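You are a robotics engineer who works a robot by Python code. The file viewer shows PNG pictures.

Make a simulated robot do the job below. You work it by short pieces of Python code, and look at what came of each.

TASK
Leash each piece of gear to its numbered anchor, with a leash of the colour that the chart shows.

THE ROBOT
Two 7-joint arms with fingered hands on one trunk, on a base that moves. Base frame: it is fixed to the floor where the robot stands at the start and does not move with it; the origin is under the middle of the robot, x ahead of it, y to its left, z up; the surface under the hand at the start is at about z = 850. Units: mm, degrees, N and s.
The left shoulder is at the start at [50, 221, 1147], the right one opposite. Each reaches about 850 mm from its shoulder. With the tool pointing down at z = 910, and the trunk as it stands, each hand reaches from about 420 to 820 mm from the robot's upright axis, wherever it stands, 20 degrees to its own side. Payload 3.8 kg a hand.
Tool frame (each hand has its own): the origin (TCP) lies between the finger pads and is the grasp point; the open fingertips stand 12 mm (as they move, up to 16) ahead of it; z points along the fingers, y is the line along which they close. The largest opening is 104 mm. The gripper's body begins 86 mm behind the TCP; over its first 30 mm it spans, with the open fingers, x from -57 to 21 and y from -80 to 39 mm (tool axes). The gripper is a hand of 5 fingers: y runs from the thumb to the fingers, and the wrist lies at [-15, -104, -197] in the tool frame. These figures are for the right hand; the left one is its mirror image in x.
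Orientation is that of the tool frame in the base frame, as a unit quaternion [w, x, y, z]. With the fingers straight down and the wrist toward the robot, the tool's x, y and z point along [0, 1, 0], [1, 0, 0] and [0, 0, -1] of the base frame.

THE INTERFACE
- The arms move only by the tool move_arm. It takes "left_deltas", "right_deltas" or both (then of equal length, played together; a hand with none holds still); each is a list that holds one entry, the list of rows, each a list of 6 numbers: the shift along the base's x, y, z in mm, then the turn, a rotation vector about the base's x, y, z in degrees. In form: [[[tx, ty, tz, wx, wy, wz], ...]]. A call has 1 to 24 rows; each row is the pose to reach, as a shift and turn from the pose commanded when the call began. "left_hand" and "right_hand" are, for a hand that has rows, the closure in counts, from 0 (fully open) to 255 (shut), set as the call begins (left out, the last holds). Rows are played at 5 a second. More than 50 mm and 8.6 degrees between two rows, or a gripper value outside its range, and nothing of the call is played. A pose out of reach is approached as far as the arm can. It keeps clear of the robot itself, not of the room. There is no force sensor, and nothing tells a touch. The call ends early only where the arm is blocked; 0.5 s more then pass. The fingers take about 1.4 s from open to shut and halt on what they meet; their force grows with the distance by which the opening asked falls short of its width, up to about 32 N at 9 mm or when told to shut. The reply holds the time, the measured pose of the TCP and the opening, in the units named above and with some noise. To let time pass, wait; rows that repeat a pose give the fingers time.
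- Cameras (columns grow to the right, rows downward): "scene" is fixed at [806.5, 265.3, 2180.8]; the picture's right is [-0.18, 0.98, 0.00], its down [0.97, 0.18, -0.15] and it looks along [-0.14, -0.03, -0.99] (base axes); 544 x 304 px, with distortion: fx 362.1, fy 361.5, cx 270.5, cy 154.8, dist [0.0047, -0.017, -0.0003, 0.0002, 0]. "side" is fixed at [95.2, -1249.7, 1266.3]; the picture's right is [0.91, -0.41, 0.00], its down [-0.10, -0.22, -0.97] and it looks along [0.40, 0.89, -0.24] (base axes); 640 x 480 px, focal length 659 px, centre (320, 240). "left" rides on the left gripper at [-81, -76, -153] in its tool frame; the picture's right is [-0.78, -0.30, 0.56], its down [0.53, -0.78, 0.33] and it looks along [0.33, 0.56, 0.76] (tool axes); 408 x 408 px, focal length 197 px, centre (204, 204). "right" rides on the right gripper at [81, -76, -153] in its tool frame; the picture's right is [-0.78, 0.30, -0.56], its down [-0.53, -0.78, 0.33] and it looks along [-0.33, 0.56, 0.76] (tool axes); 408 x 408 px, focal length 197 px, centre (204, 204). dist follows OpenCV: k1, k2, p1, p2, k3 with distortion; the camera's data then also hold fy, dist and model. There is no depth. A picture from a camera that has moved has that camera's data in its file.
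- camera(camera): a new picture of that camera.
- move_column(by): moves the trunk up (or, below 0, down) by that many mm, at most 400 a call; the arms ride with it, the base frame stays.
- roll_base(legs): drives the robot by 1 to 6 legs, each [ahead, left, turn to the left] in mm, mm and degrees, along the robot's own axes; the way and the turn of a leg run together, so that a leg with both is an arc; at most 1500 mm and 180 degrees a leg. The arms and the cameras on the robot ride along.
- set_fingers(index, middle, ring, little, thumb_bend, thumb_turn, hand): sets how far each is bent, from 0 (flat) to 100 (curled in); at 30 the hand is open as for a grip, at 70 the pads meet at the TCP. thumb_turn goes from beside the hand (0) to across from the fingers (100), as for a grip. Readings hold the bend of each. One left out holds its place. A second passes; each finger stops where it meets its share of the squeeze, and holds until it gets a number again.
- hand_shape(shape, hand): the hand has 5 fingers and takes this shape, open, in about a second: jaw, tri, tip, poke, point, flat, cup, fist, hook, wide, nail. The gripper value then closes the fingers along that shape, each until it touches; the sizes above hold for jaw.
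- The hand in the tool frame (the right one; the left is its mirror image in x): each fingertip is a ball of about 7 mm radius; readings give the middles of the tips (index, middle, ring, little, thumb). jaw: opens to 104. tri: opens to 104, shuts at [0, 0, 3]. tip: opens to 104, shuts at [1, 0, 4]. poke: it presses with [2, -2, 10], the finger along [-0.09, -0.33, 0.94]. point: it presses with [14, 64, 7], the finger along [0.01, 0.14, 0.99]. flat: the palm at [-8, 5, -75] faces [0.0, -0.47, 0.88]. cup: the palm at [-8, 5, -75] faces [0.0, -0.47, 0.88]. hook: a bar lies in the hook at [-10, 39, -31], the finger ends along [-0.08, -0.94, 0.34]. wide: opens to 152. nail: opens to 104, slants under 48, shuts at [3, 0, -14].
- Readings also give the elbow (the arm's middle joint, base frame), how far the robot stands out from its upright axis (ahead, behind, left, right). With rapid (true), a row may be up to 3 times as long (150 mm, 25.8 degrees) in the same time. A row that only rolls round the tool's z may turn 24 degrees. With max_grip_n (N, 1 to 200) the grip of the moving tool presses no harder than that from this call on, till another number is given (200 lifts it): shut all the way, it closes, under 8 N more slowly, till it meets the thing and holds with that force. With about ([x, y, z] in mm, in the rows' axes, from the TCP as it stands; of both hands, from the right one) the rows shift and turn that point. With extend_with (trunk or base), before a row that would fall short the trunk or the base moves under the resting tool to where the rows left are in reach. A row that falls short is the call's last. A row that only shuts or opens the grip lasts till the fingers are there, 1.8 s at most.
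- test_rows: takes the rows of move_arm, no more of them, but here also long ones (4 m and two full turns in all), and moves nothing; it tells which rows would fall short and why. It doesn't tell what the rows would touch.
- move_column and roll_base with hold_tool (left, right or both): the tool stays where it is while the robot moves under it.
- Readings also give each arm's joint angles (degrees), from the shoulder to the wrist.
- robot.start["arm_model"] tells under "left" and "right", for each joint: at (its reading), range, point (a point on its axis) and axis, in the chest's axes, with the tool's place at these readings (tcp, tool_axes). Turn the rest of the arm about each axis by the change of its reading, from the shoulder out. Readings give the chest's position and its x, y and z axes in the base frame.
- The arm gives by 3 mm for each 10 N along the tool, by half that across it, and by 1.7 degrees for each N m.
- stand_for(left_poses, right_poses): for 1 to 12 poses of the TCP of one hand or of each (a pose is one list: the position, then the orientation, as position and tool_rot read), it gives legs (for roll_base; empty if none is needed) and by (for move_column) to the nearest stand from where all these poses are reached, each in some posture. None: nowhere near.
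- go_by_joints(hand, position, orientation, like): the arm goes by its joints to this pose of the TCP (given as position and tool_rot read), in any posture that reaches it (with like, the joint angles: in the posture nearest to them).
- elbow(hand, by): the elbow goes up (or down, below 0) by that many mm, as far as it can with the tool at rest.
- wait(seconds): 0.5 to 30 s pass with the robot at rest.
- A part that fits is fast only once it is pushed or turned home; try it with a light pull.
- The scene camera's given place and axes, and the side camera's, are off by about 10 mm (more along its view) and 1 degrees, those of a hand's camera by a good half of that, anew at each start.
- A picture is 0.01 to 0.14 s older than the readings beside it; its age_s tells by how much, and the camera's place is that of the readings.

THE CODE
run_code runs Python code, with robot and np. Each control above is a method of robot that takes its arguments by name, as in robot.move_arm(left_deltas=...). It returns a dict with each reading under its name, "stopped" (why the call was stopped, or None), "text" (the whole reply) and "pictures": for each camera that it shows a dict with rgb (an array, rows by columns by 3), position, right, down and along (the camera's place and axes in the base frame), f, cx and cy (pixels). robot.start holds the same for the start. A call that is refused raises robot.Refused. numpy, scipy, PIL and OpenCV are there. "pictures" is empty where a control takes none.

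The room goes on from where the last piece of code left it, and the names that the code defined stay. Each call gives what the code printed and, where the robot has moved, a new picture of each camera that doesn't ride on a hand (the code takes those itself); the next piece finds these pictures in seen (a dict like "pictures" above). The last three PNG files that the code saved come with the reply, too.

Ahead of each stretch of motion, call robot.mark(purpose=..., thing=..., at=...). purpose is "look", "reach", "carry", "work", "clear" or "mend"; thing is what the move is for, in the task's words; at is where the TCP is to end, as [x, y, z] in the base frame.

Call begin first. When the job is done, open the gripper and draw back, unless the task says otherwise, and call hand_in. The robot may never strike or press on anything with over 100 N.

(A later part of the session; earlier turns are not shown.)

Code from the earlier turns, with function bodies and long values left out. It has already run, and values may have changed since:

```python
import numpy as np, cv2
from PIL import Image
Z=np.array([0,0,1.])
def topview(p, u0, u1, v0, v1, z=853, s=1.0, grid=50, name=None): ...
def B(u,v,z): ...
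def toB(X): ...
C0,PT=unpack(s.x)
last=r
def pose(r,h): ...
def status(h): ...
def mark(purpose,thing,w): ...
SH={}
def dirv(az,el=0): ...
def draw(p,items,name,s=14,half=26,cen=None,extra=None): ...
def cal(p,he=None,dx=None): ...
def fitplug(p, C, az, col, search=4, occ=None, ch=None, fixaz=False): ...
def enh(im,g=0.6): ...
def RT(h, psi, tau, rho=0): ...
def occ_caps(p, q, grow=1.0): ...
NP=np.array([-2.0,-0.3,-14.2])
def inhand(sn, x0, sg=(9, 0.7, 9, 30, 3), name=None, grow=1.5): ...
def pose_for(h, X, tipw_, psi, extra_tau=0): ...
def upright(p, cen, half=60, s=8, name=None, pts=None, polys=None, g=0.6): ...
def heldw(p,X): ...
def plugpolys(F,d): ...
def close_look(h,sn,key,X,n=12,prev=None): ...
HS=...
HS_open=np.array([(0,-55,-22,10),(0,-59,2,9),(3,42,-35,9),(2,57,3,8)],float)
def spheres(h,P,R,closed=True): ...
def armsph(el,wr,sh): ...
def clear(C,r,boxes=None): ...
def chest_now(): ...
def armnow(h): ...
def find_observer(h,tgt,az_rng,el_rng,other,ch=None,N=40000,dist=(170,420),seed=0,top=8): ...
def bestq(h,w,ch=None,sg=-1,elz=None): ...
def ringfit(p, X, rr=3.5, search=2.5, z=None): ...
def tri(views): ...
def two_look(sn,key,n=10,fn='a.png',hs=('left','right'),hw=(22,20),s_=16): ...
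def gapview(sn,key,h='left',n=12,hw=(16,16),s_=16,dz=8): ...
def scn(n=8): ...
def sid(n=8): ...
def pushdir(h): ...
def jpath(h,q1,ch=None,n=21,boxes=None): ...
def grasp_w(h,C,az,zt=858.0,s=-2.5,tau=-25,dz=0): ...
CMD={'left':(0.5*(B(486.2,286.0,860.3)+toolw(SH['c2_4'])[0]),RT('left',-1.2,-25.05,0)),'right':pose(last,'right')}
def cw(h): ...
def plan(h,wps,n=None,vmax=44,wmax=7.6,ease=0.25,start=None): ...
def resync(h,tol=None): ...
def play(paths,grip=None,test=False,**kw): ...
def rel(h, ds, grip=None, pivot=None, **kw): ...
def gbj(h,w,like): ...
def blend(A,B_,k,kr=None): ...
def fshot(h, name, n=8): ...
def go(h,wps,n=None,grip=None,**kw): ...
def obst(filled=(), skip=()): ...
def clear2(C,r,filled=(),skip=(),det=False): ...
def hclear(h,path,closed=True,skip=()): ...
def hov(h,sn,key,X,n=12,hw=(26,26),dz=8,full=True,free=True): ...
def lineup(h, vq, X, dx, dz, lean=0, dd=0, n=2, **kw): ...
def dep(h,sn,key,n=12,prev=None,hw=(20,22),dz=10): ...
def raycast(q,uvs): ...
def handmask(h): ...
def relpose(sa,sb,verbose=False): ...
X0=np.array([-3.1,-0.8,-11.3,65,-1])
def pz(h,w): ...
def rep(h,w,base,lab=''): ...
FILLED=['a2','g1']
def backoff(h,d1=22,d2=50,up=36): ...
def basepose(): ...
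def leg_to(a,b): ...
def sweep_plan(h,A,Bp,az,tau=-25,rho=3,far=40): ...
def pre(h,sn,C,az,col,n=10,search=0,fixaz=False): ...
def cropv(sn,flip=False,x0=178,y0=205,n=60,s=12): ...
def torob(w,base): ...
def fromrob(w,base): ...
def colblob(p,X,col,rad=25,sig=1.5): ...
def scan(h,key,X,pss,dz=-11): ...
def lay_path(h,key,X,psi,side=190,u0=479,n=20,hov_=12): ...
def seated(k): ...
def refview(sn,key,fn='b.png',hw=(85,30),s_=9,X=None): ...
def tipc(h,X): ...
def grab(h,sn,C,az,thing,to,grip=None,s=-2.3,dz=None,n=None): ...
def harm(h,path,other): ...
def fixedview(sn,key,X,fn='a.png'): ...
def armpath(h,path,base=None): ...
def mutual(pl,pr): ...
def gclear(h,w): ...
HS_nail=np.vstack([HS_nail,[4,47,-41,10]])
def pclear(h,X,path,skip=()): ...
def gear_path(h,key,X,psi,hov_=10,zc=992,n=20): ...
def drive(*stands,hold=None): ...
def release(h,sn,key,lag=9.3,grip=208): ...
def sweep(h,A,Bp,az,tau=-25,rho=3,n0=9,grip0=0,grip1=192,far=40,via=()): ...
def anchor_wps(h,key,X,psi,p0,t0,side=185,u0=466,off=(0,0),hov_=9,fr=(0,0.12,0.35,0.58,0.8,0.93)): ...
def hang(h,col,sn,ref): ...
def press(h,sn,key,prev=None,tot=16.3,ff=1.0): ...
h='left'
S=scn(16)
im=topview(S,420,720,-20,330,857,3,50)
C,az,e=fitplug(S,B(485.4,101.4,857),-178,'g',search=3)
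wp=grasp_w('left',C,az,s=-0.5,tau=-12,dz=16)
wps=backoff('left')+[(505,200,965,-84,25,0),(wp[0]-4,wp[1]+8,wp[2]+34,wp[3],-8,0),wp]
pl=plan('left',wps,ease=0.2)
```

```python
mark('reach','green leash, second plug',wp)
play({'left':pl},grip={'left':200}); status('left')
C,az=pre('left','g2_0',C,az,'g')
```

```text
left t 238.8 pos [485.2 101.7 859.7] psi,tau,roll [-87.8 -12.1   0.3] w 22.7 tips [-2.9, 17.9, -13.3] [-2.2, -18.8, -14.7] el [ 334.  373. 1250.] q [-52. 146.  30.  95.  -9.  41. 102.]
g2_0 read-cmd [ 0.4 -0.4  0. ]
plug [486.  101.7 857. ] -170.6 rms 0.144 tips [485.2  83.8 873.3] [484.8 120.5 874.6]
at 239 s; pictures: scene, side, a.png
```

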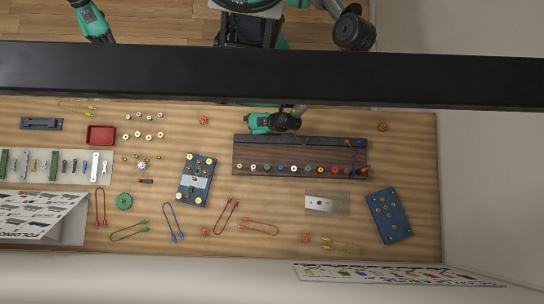

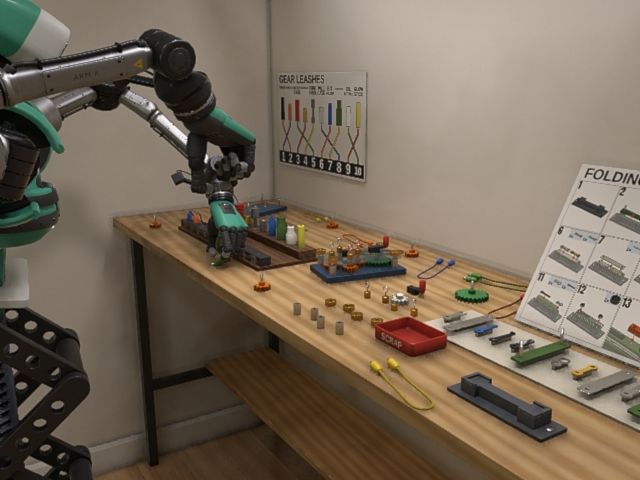

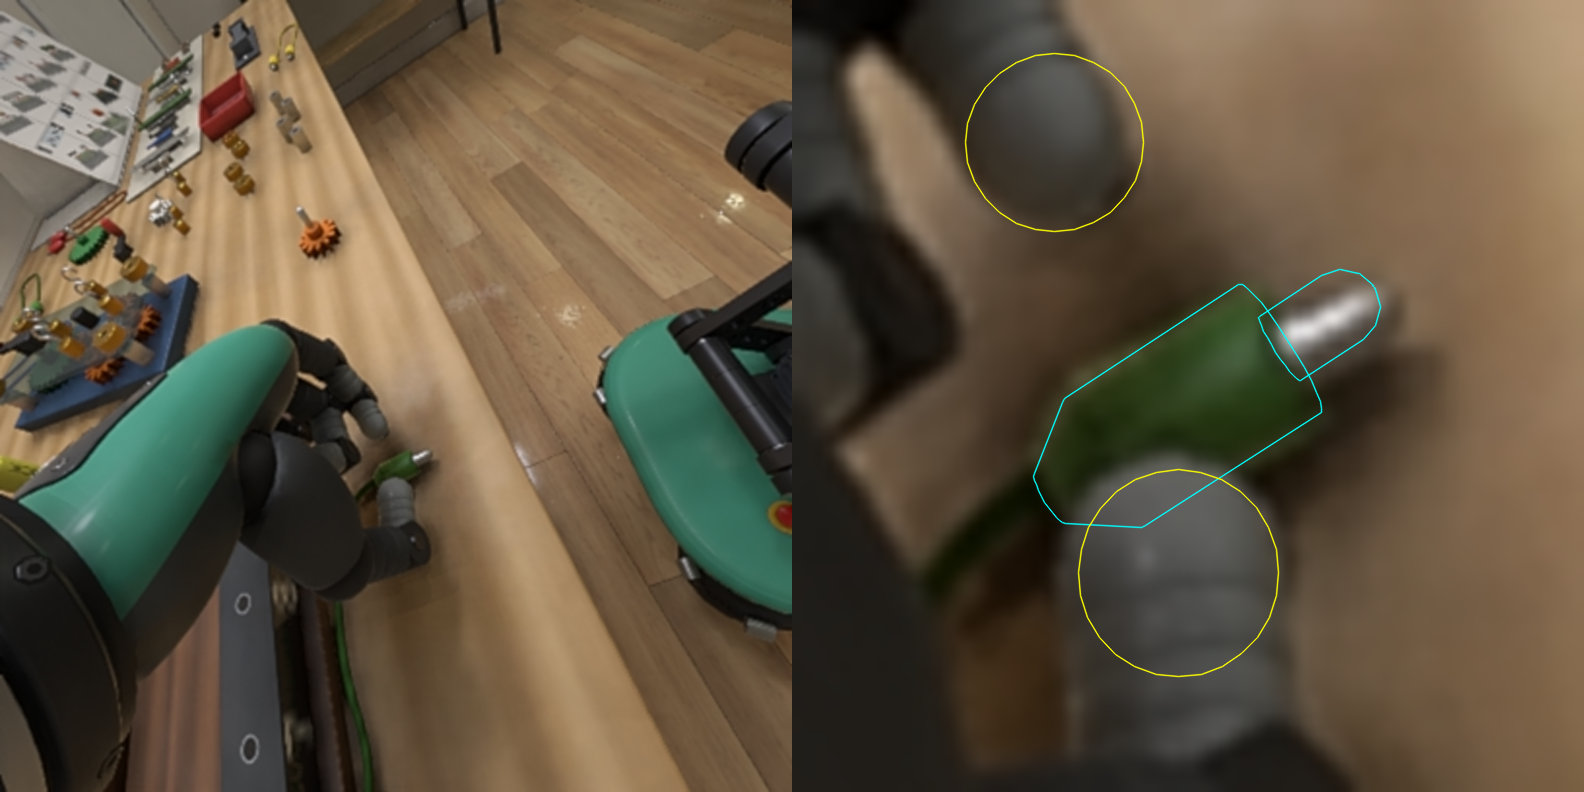

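```python
q=cal(SH['g2_0']); p=SH['g2_0']
ims=[]
for a_ in(-178,-183):
    C2,az2,e=fitplug(q,C,a_,'g',0,occ=occ_caps(p,q,1.0),fixaz=True); print(toB(C2).round(1),az2,e)
    ims.append(draw(q,[(C2+9*dirv(az2),dirv(az2))],None,12,33))
Image.fromarray(np.hstack(ims)).save('a.png')
Xp=np.array([-3.2,-0.8,-11.4,77,-1.4])
wg=pose_for('left',Xp,PT['g3']+Z*10,-45); print(np.round(wg,1))
def gp2(start=None):
    return plan('left',[(500,120,930,-84,-4,0),(570,235,990,-66,36,0),(wg[0]-9,wg[1]-9,wg[2]+26,-46,wg[4]-4,wg[5]),wg],ease=0.2,start=start)
pl=gp2(); print(len(pl),hclear('left',pl),pclear('left',Xp,pl)); play({'left':pl},test=True)
print([ (a['range']) for a in robot.start['arm_model']['left']['joints']] if 'joints' in robot.start['arm_model']['left'] else robot.start['arm_model']['left'].keys())
```

```text
[486.  101.5 857. ] -177.60450585192913 0.16010965966374074
[486.  101.4 857. ] -182.2866318664562 0.20021553040548615
[681.9 386.5 958.5 -45.   77.   -1.4]
18 [11. 25. 58. 77. 87. 96. 99. 90. 82. 75. 73. 77. 65. 60. 53. 37. 24. 22.] [20, 35, 65, 87, 93, 97, 100, 102, 94, 78, 66, 66, 68, 59, 40, 27, 11, 9]
18 rows: every row is in reach
dict_keys(['at', 'range', 'point', 'axis', 'slides', 'tcp', 'tool_axes'])
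at 239 s; pictures: scene, side, a.png
```

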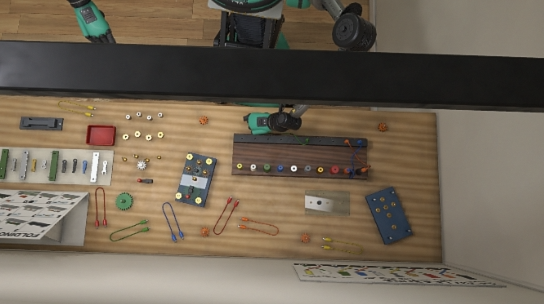

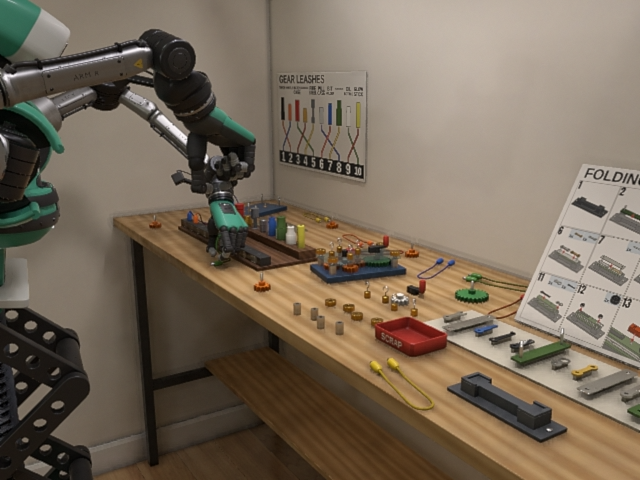

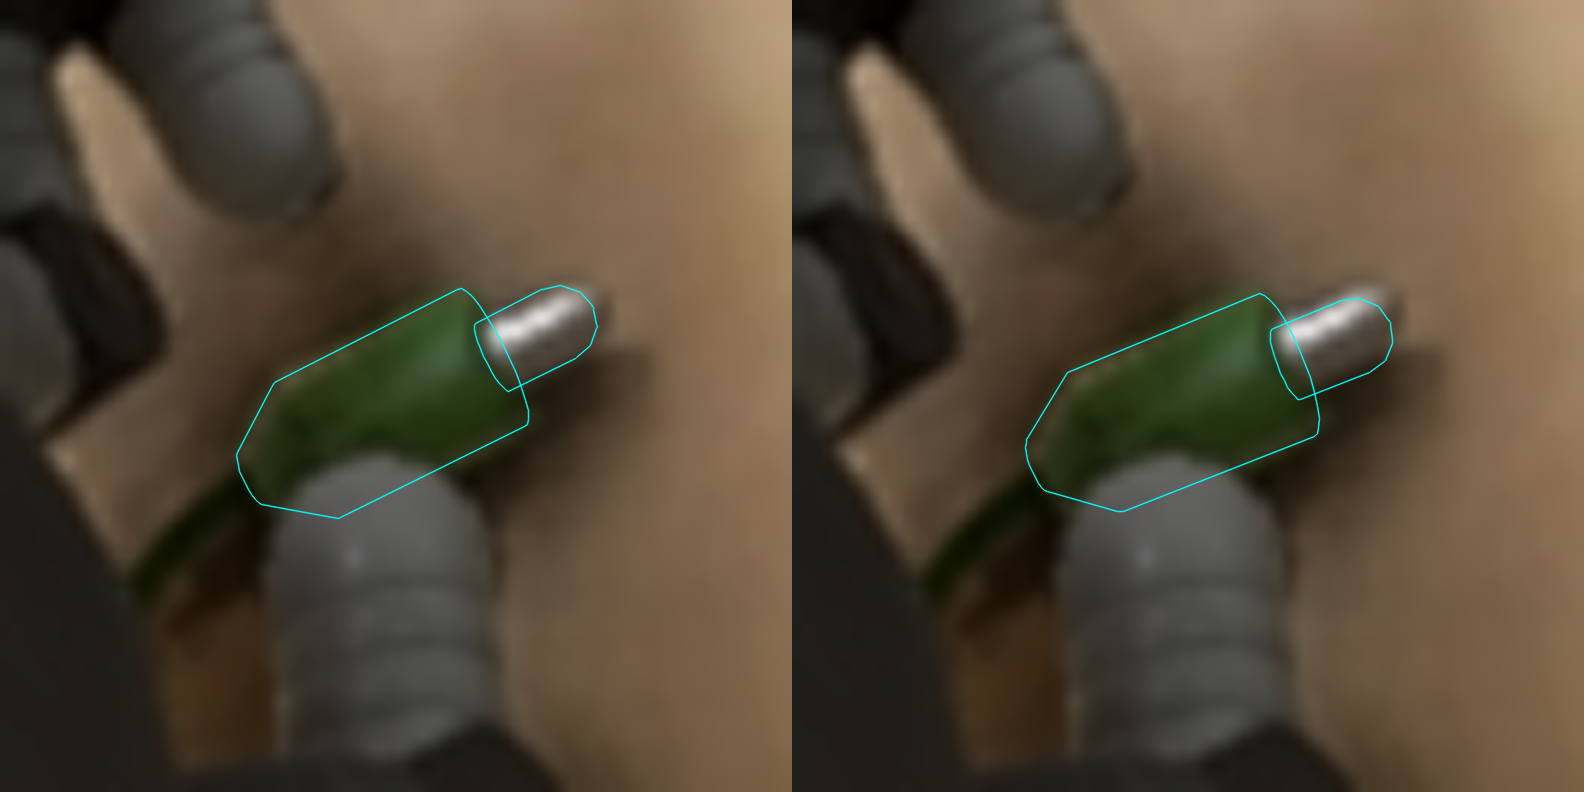

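```python
def grab(h,sn,C,az,thing,to,grip=None,s=-2.3,dz=None,n=None,tau=-25,ref='c2_5'):
    w=grasp_w(h,C,az,s=s,tau=tau,dz=(0.4 if h=='right' else 0) if dz is None else dz)
    go(h,[w],n=n or (4 if grip else 3),grip=grip); status(h)
    rel(h,[(0,0,0)],grip=255,max_grip_n=5); status(h)
    for k in range(3):
        if last[h+'_grip_width']<8.6: break
        rel(h,[(0,0,0.6)]*2); status(h)
    SH[sn+'_at']=dict(C=C,az=az,cmd=CMD[h],read=pose(last,h)); P,R=CMD[h]; print('expected in hand',(R.T@(C-P)).round(1))
    if last[h+'_grip_width']>=8.6 or last[h+'_grip_width']<3: raise RuntimeError('grip not as expected')
    mark('carry',thing,to)
    rel(h,[(0,0,5),(0,0,12),(0,0,20),(0,0,28)]); status(h)
    p=fshot(h,sn); x0=X0*[1 if h=='left' else -1,1,1,1,1]; x0[3]=90+tau
    X,im=inhand(sn,x0,sg=(2,0.5,2,3,3))
    Image.fromarray(np.hstack([cv2.resize(p['rgb'],(672,672),interpolation=cv2.INTER_CUBIC),enh(im,0.8)])).save('a.png')
    Image.fromarray(np.hstack([cropv(ref,h!=SH[ref]['hand'],178 if h=='right' else 170),cropv(sn,False,178 if h=='right' else 170)])).save('b.png'); return X
C=B(485.3,101.7,857); az=-177
X=grab('left','g2_1',C,az,'green leash, second plug to the match case',wg,s=-0.7,tau=-12,dz=0.3)
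```

```text
left t 239.8 pos [484.4 101.2 843.1] psi,tau,roll [-87.  -12.   -0.4] w 22.7 tips [-2.9, 17.9, -13.3] [-2.2, -18.8, -14.7] el [ 336.  381. 1233.] q [-55. 144.  32.  95. -11.  40. 103.]
left t 241.3 pos [484.1 101.3 843.1] psi,tau,roll [-87.  -12.   -0.4] w 6.2 tips [-4.5, 8.5, -12.4] [-2.8, -13.5, -14.8] el [ 336.  381. 1233.] q [-55. 144.  32.  95. -11.  40. 103.]
expected in hand [ -2.4  -0.3 -12.8]
left t 243.2 pos [484.7 101.6 873.8] psi,tau,roll [-87.  -12.   -0.4] w 5.7 tips [-4.5, 8.5, -12.4] [-2.8, -13.5, -14.8] el [ 327.  388. 1249.] q [-52. 142.  34.  96. -15.  42. 107.]
g2_1 read-cmd [-0.8  0.3  1.6]
g2_1 C [ 2.7  4.  -2.1] al,be [70.6 13. ] ball [-11.1   7.4   2.7] uv [212.8  228.42] [199.98 237.39] rms 0.242 w 5.7
at 243 s; pictures: scene, side, a.png, b.png
```

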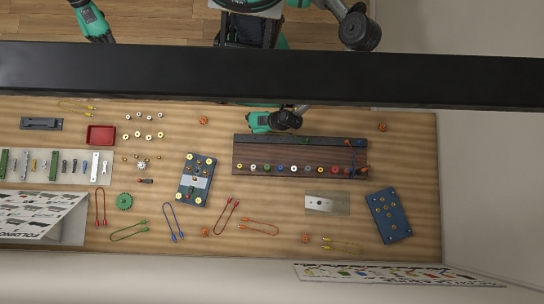

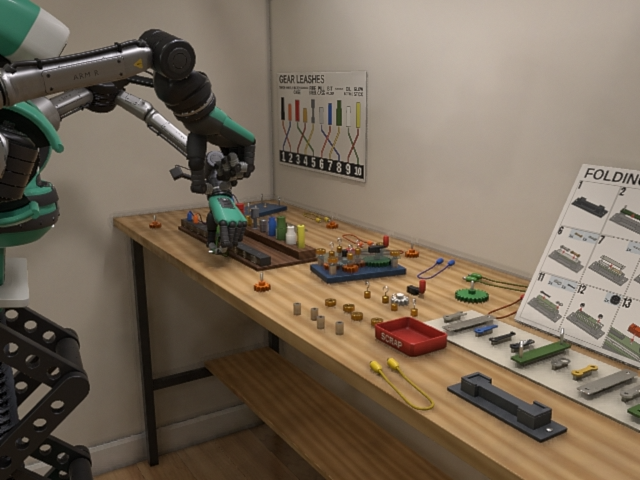

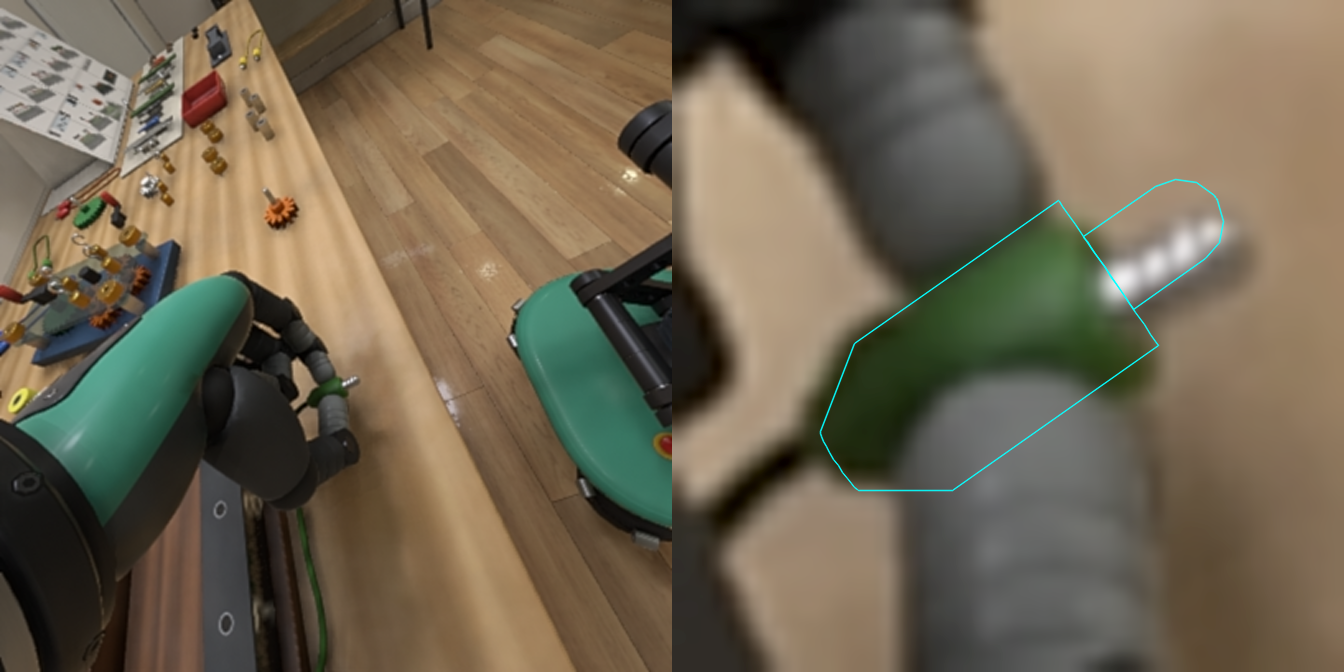

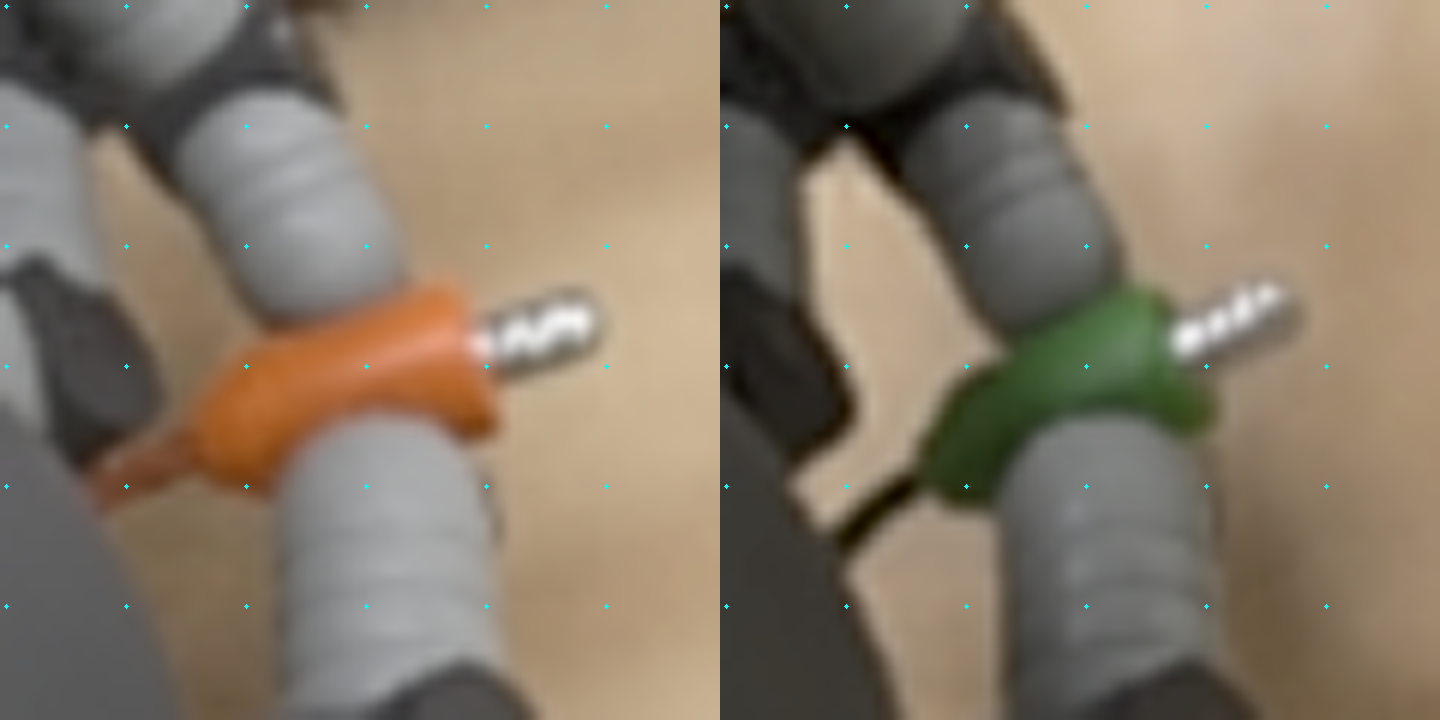

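```python
def crop_ov(sn,X,x0=None,y0=205,n=60,s=12):
    p=SH[sn]; h=p['hand']; q=cal(p); F,d_=heldw(p,X)
    if x0 is None: x0=170
    im=cv2.resize(enh(p['rgb'][y0:y0+n,x0:x0+n],0.7),None,fx=s,fy=s,interpolation=cv2.INTER_CUBIC)
    for f_ in plugpolys(F,d_): cv2.polylines(im,[np.round((f_(q)-[x0,y0]+0.5)*s).astype(np.int32)],True,(0,255,255),1,cv2.LINE_AA)
    return im
X=np.array([-2.8,-0.8,-11.3,77,-1.4])
Image.fromarray(np.hstack([crop_ov('c2_5',X0),crop_ov('g2_1',X)])).save('a.png')
wg=pose_for('left',X,PT['g3']+Z*10,-45)
pl=plan('left',[(505,130,940,-82,0,0),(570,235,990,-66,36,0),(wg[0]-9,wg[1]-9,wg[2]+26,-46,wg[4]-4,wg[5]),wg],ease=0.2); print(len(pl),hclear('left',pl),pclear('left',X,pl)); play({'left':pl},test=True)
print(robot.start['arm_model']['left']['range'])
```

```text
17 [ 23.  40.  69.  82.  91. 100.  92.  84.  77.  73.  76.  67.  60.  54.  39.  24.  21.] [32, 48, 79, 89, 94, 98, 101, 98, 82, 68, 65, 70, 63, 42, 29, 12, 9]
17 rows: every row is in reach
[[-66.0, 170.0], [-23.0, 147.0], [-147.0, 147.0], [2.0, 144.0], [-164.0, 164.0], [-115.0, 115.0], [-172.0, 172.0]]
at 243 s; pictures: scene, side, a.png
```

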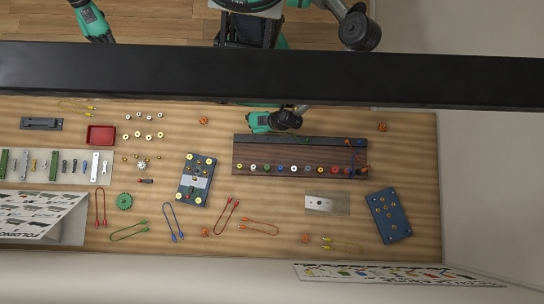

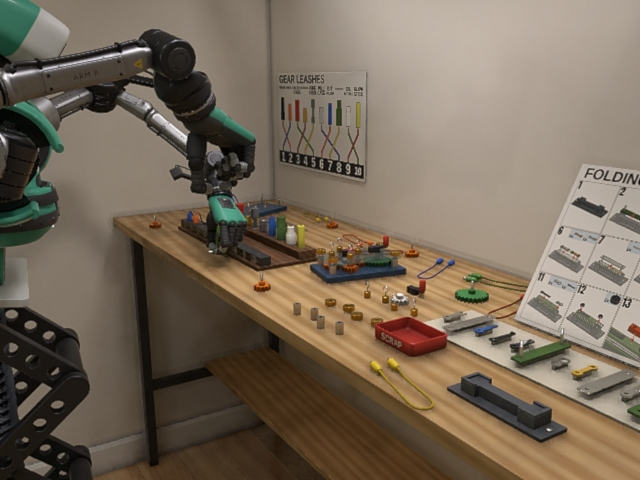

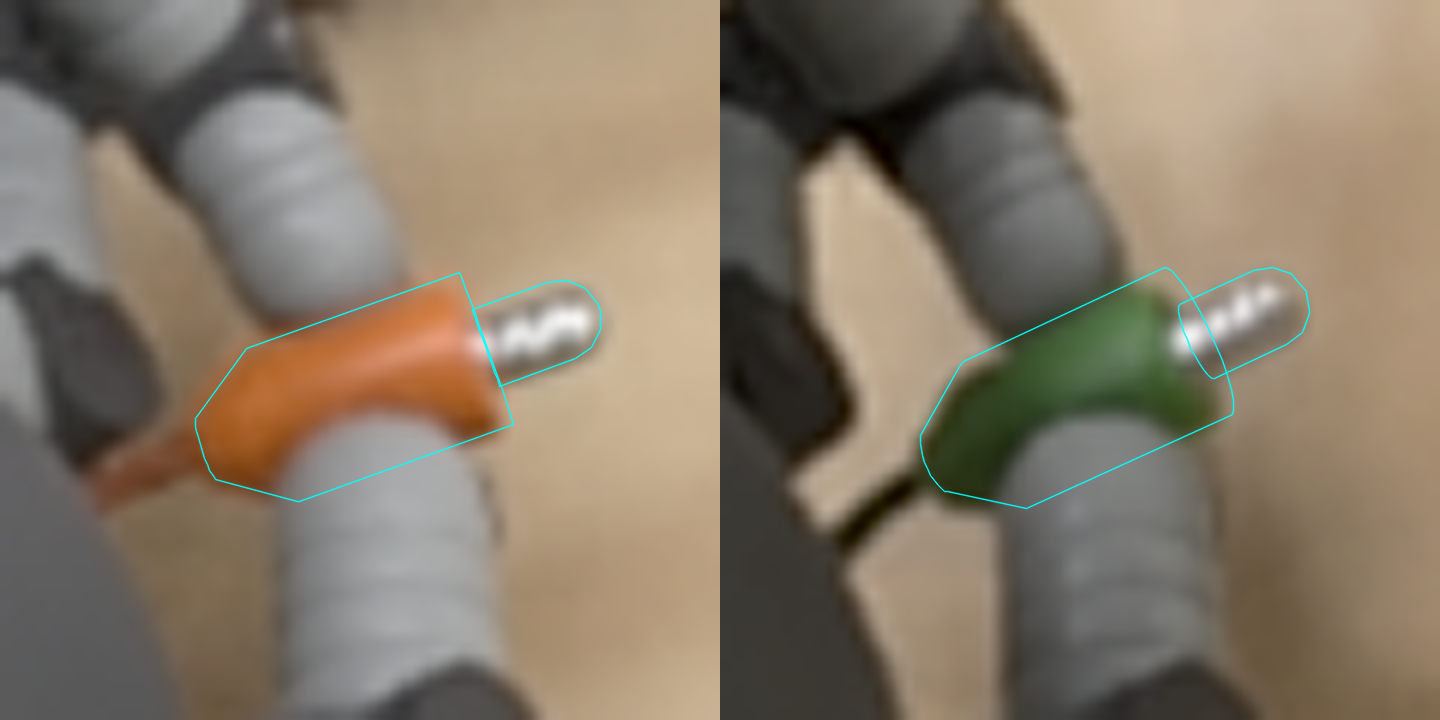

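```python
X=np.array([-2.3,-0.9,-11.4,77.5,-1.4])
wg=pose_for('left',X,PT['g3']+Z*10,-45)
pl=plan('left',[(505,130,940,-82,0,0),(570,235,990,-66,36,0),(wg[0]-9,wg[1]-9,wg[2]+26,-46,wg[4]-4,wg[5]),wg],ease=0.2)
mark('carry','green leash, second plug to the match case',wg)
play({'left':pl}); status('left')
vq=hov('left','g2_2','g3',X,dz=14)
```

```text
left t 247.2 pos [681.1 386.4 958.6] psi,tau,roll [-45.   77.6  -1.4] w 5.6 tips [-4.5, 8.5, -12.4] [-2.8, -13.5, -14.8] el [ 279.  442. 1258.] q [-42. 131.  10. 107. -12. -55.  64.]
g2_2 read-cmd [-1.5  0.2  0.6]
tip-hole [-0.45  0.04 10.17] w 5.6 [-4.5, 8.5, -12.4] [-2.8, -13.5, -14.8]
at 248 s; pictures: scene, side, a.png, b.png
```

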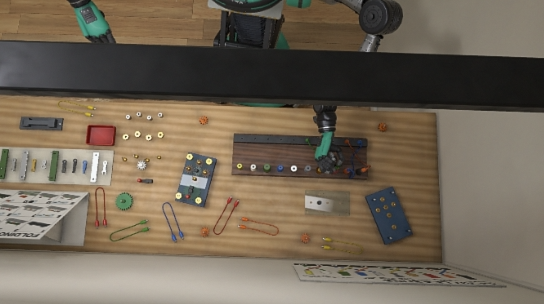

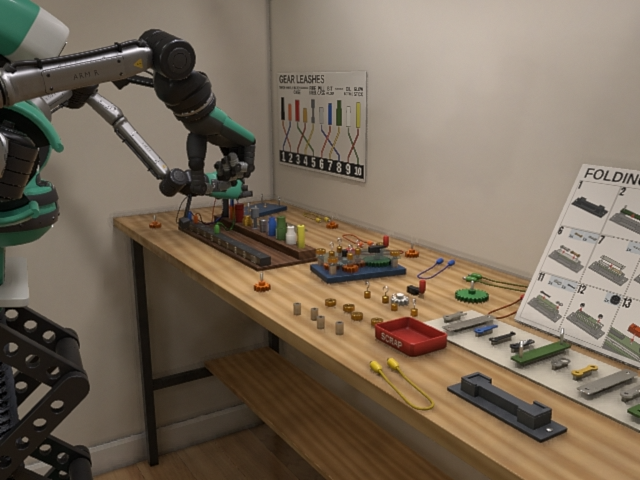

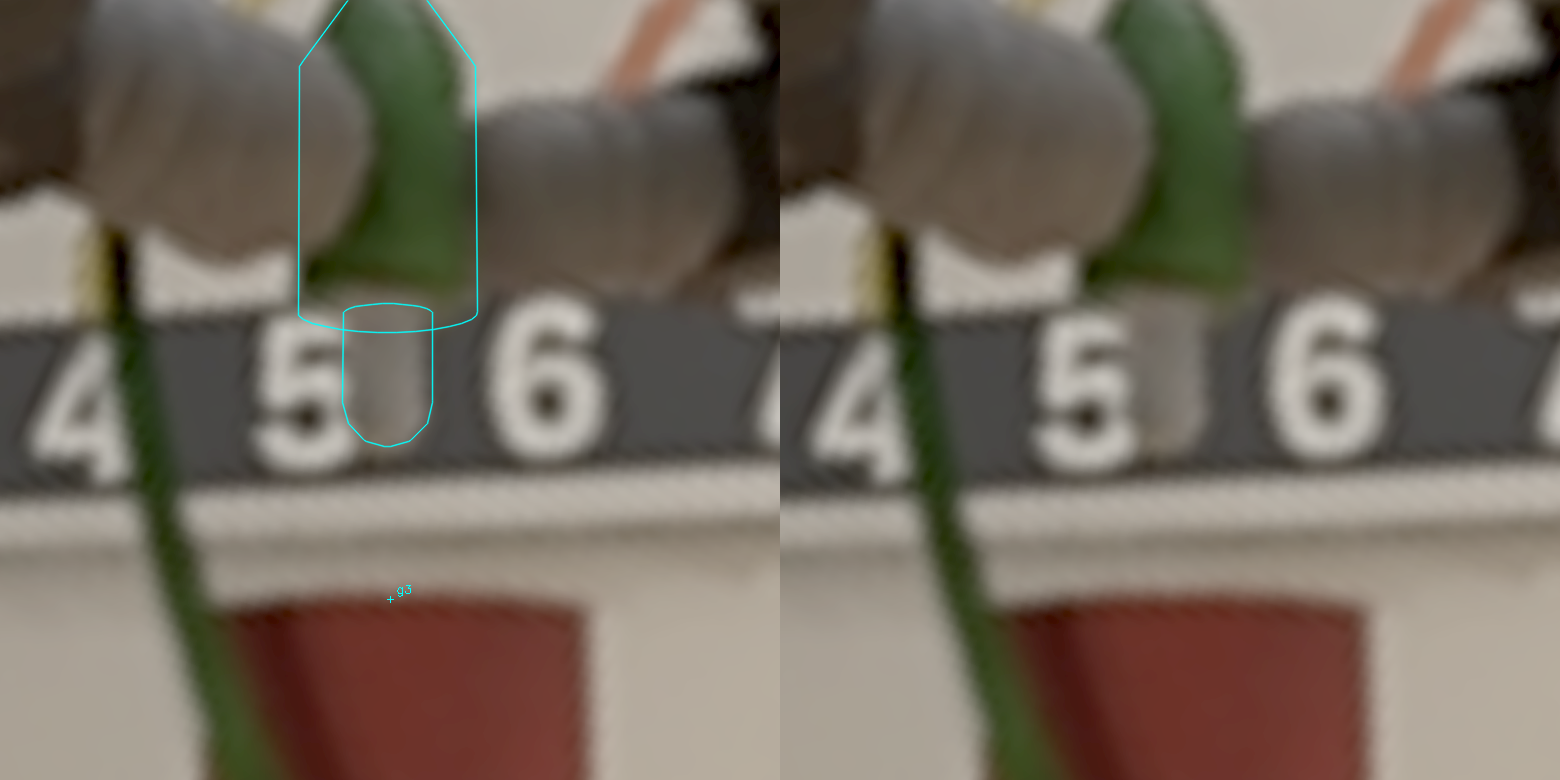

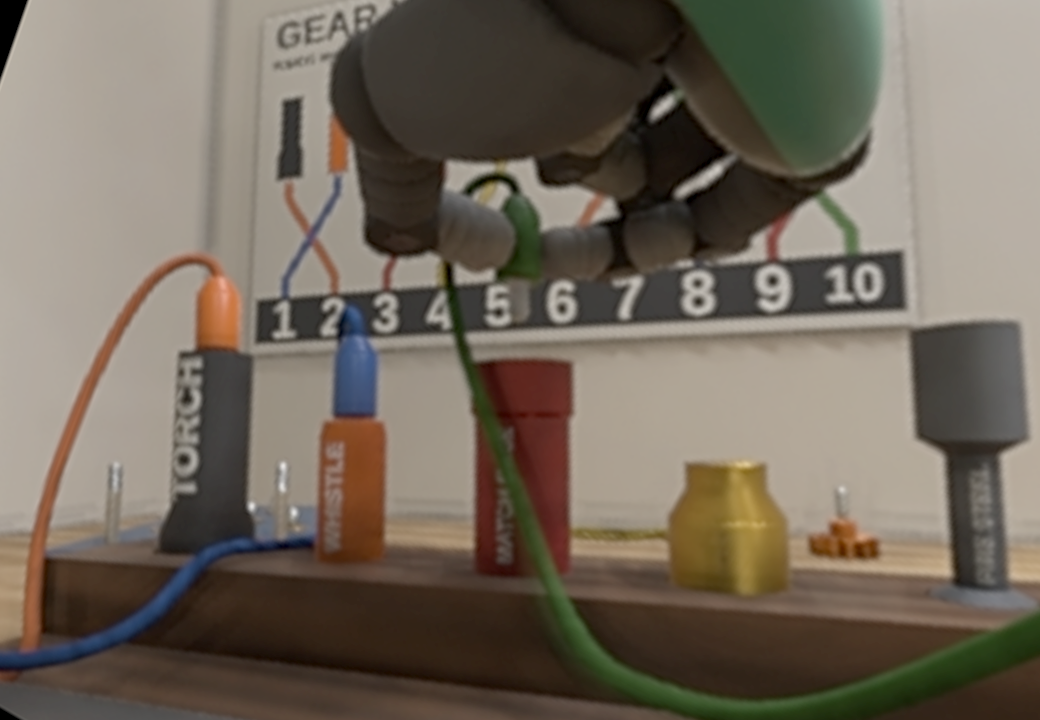

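```python
q=cal(SH['g2_2']); ims=[]
for k in('g1','g2','g3','g4','g5'):
    pol=[plugpolys(*seated(k))[0]] if k in FILLED else None
    im,_=upright(q,PT[k],(18,24),9,None,{k:PT[k]},pol,g=0.6); ims.append(im)
Image.fromarray(np.hstack(ims)).save('a.png'); fixedview('g2_2','g3',X,'b.png')
print(toB(q['position']))
```

```text
[508.56 321.69 910.65]
at 248 s; pictures: a.png, b.png
```

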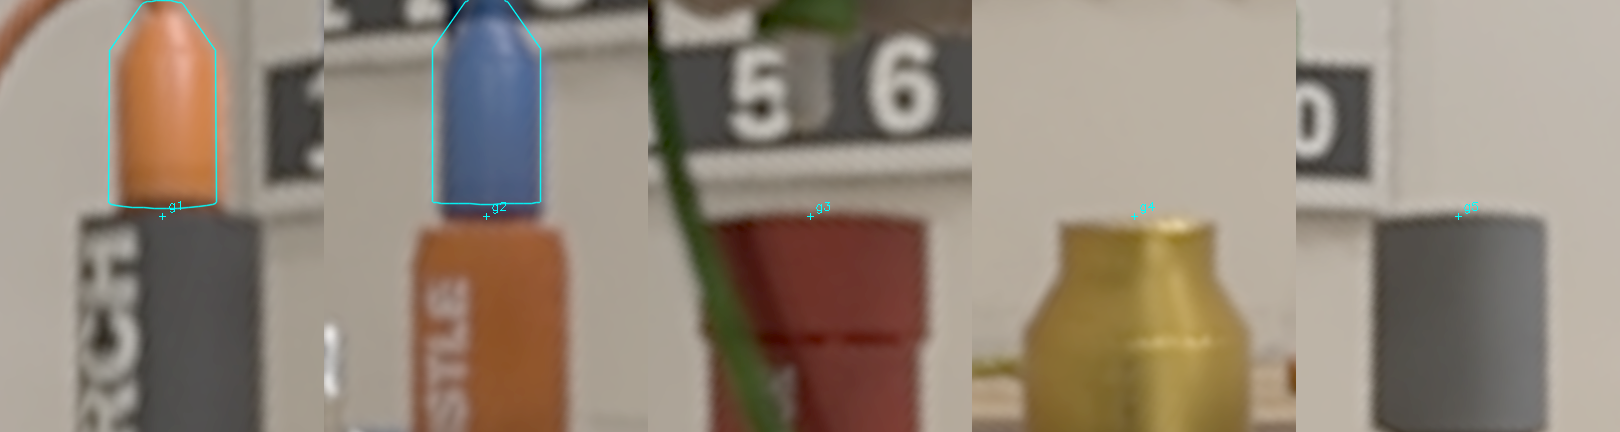

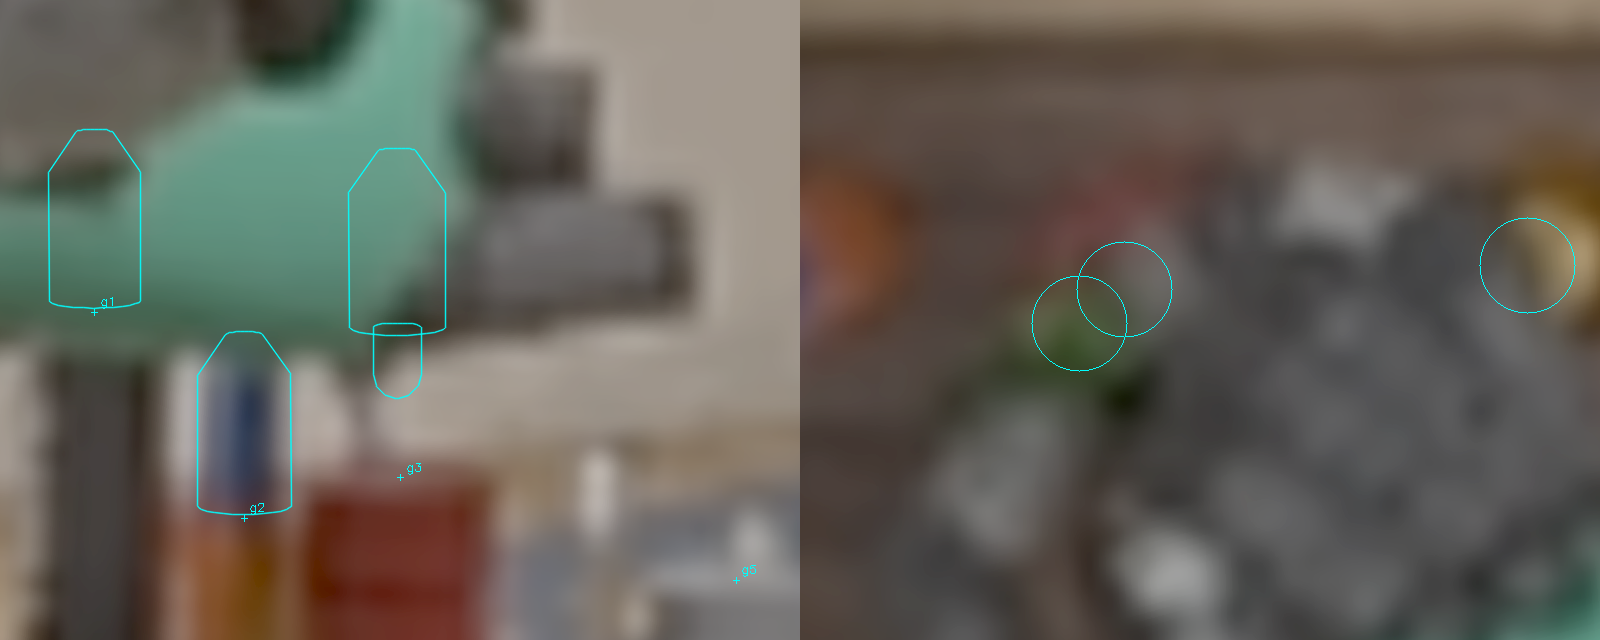

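```python
mark('work','green leash, plug into the match case',pose_for('left',X,PT['g3']-Z*8,-45))
lineup('left',vq,X,0.6,-12.9,0,0.9,n=3,grip=255,max_grip_n=9)
im=dep('left','g2_3','g3')
```

```text
g2_3 lag(read-cmd) [ 0.3 -0.4  0.7] w 4.6 [-3.6, 8.0, -12.5] [-2.7, -12.7, -15.4]
at 249 s; pictures: scene, side, a.png
```

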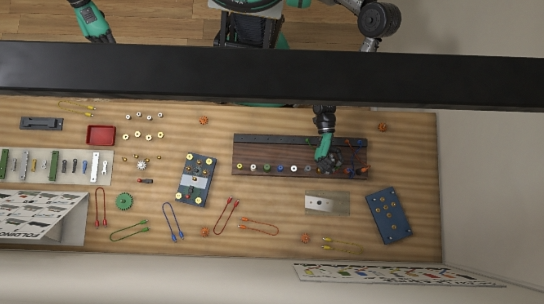

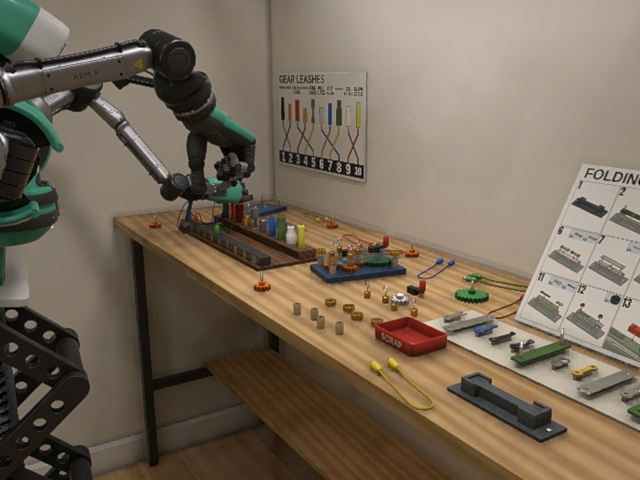

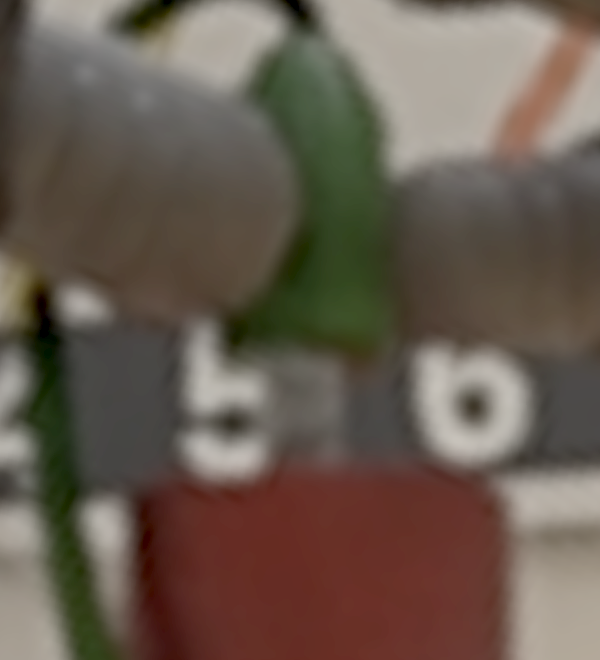

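```python
lineup('left',vq,X,1.2,-1.2,0,0,n=2)
im=dep('left','g2_4','g3',prev=im)
```

```text
g2_4 lag(read-cmd) [ 0.5 -0.3  0.8] w 4.5 [-3.6, 8.0, -12.5] [-2.7, -12.7, -15.4]
at 250 s; pictures: scene, side, a.png
```

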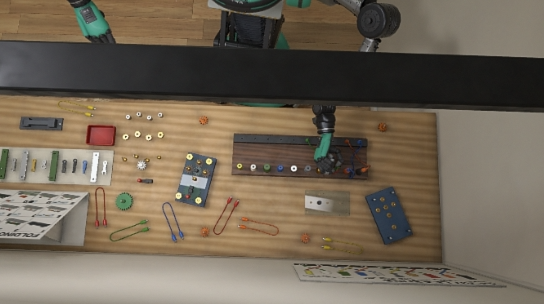

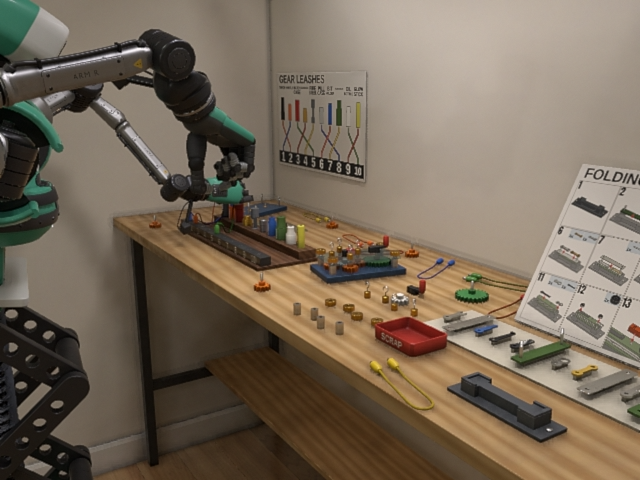

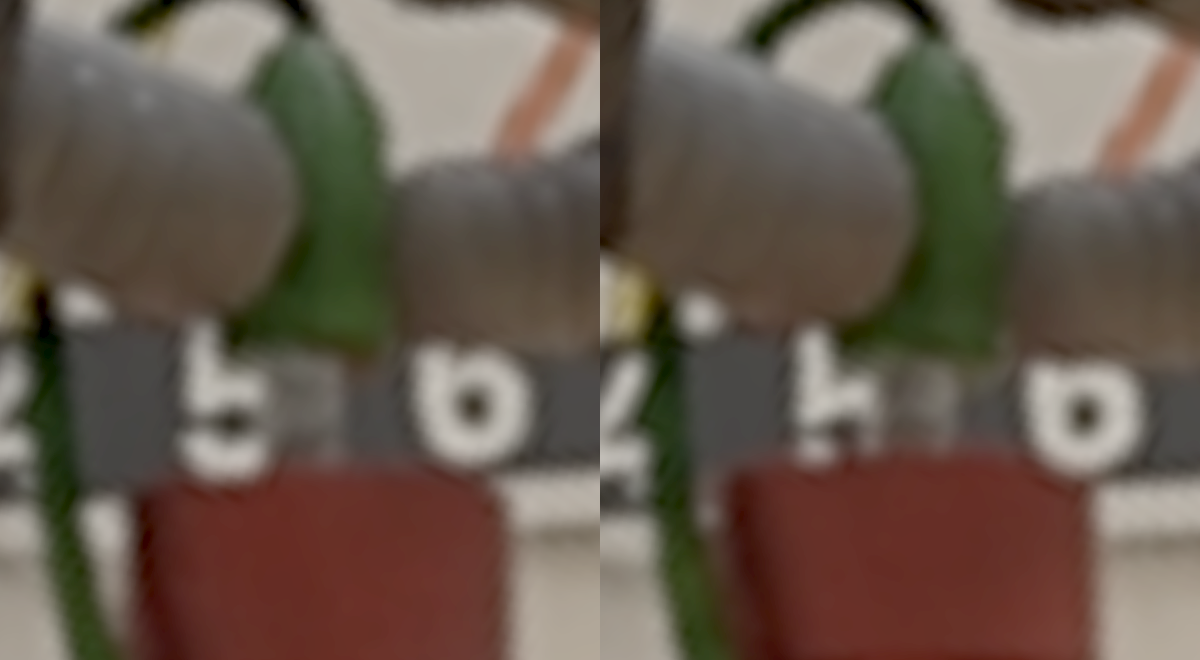

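```python
im=press('left','g2_5','g3',prev=im,tot=15.3)
```

```text
g2_5 lag(read-cmd) [ 0.3 -1.1  9.4] w 2.8 [-3.9, 7.6, -14.1] [1.8, -11.4, -15.3]
camera below top 41.0
at 251 s; pictures: scene, side, a.png
```

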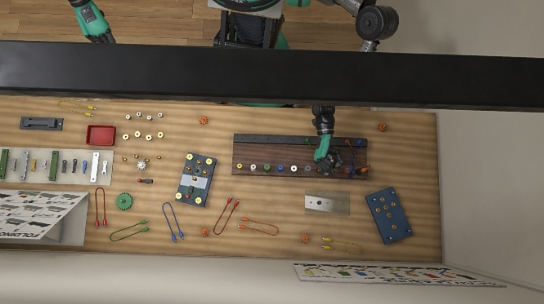

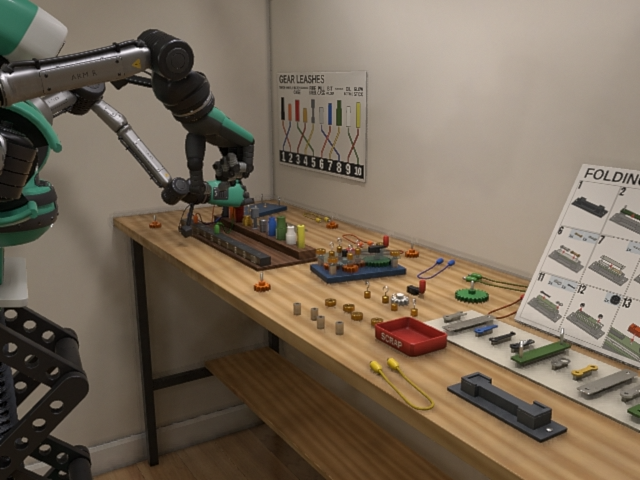

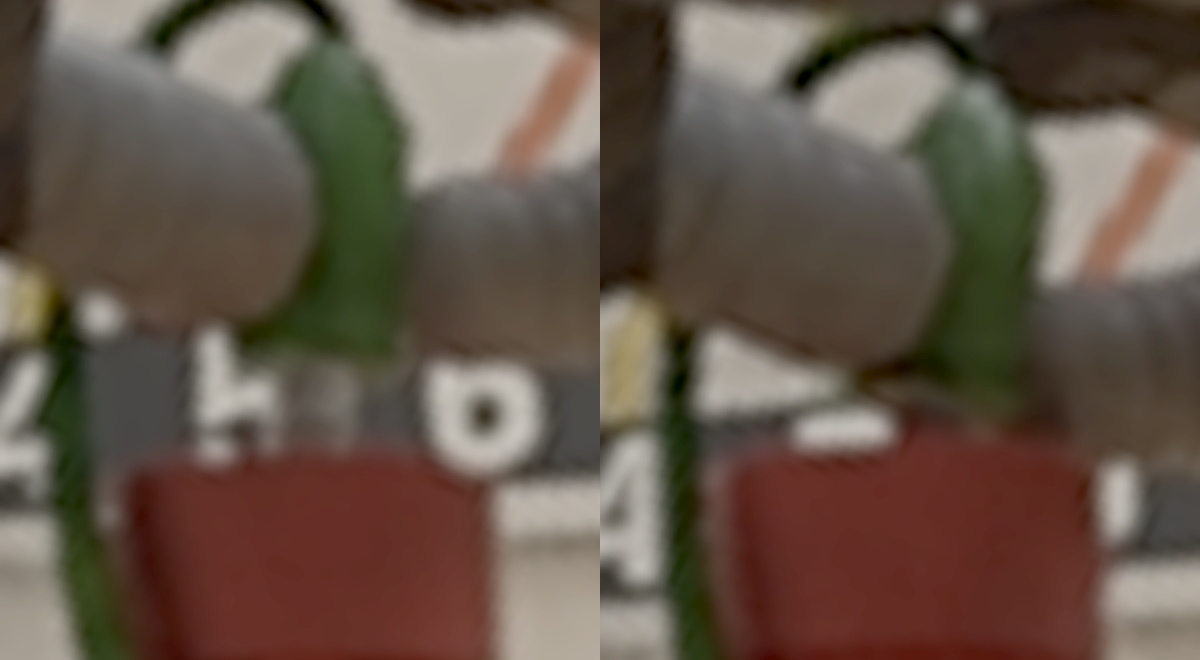

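```python
P,R=pose(last,'left'); a_=toB(vq['along']*[1,1,0]); a_/=np.linalg.norm(a_); r_=toB(vq['right'])
pv=CMD['left'][0]+CMD['left'][1]@X[:3]
rel('left',[tuple(-r_*1.5+[0,0,1.5])+tuple(-a_*2.5),tuple(-r_*2.6+[0,0,0.5])+tuple(-a_*5),tuple(-r_*2.6+[0,0,-1.5])+tuple(-a_*5)],pivot=pv)
im=dep('left','g2_6','g3',prev=im)
```

```text
g2_6 lag(read-cmd) [ 1.1 -3.2 10.5] w 2.7 [-3.9, 7.6, -14.1] [3.2, -10.1, -16.7]
at 252 s; pictures: scene, side, a.png
```

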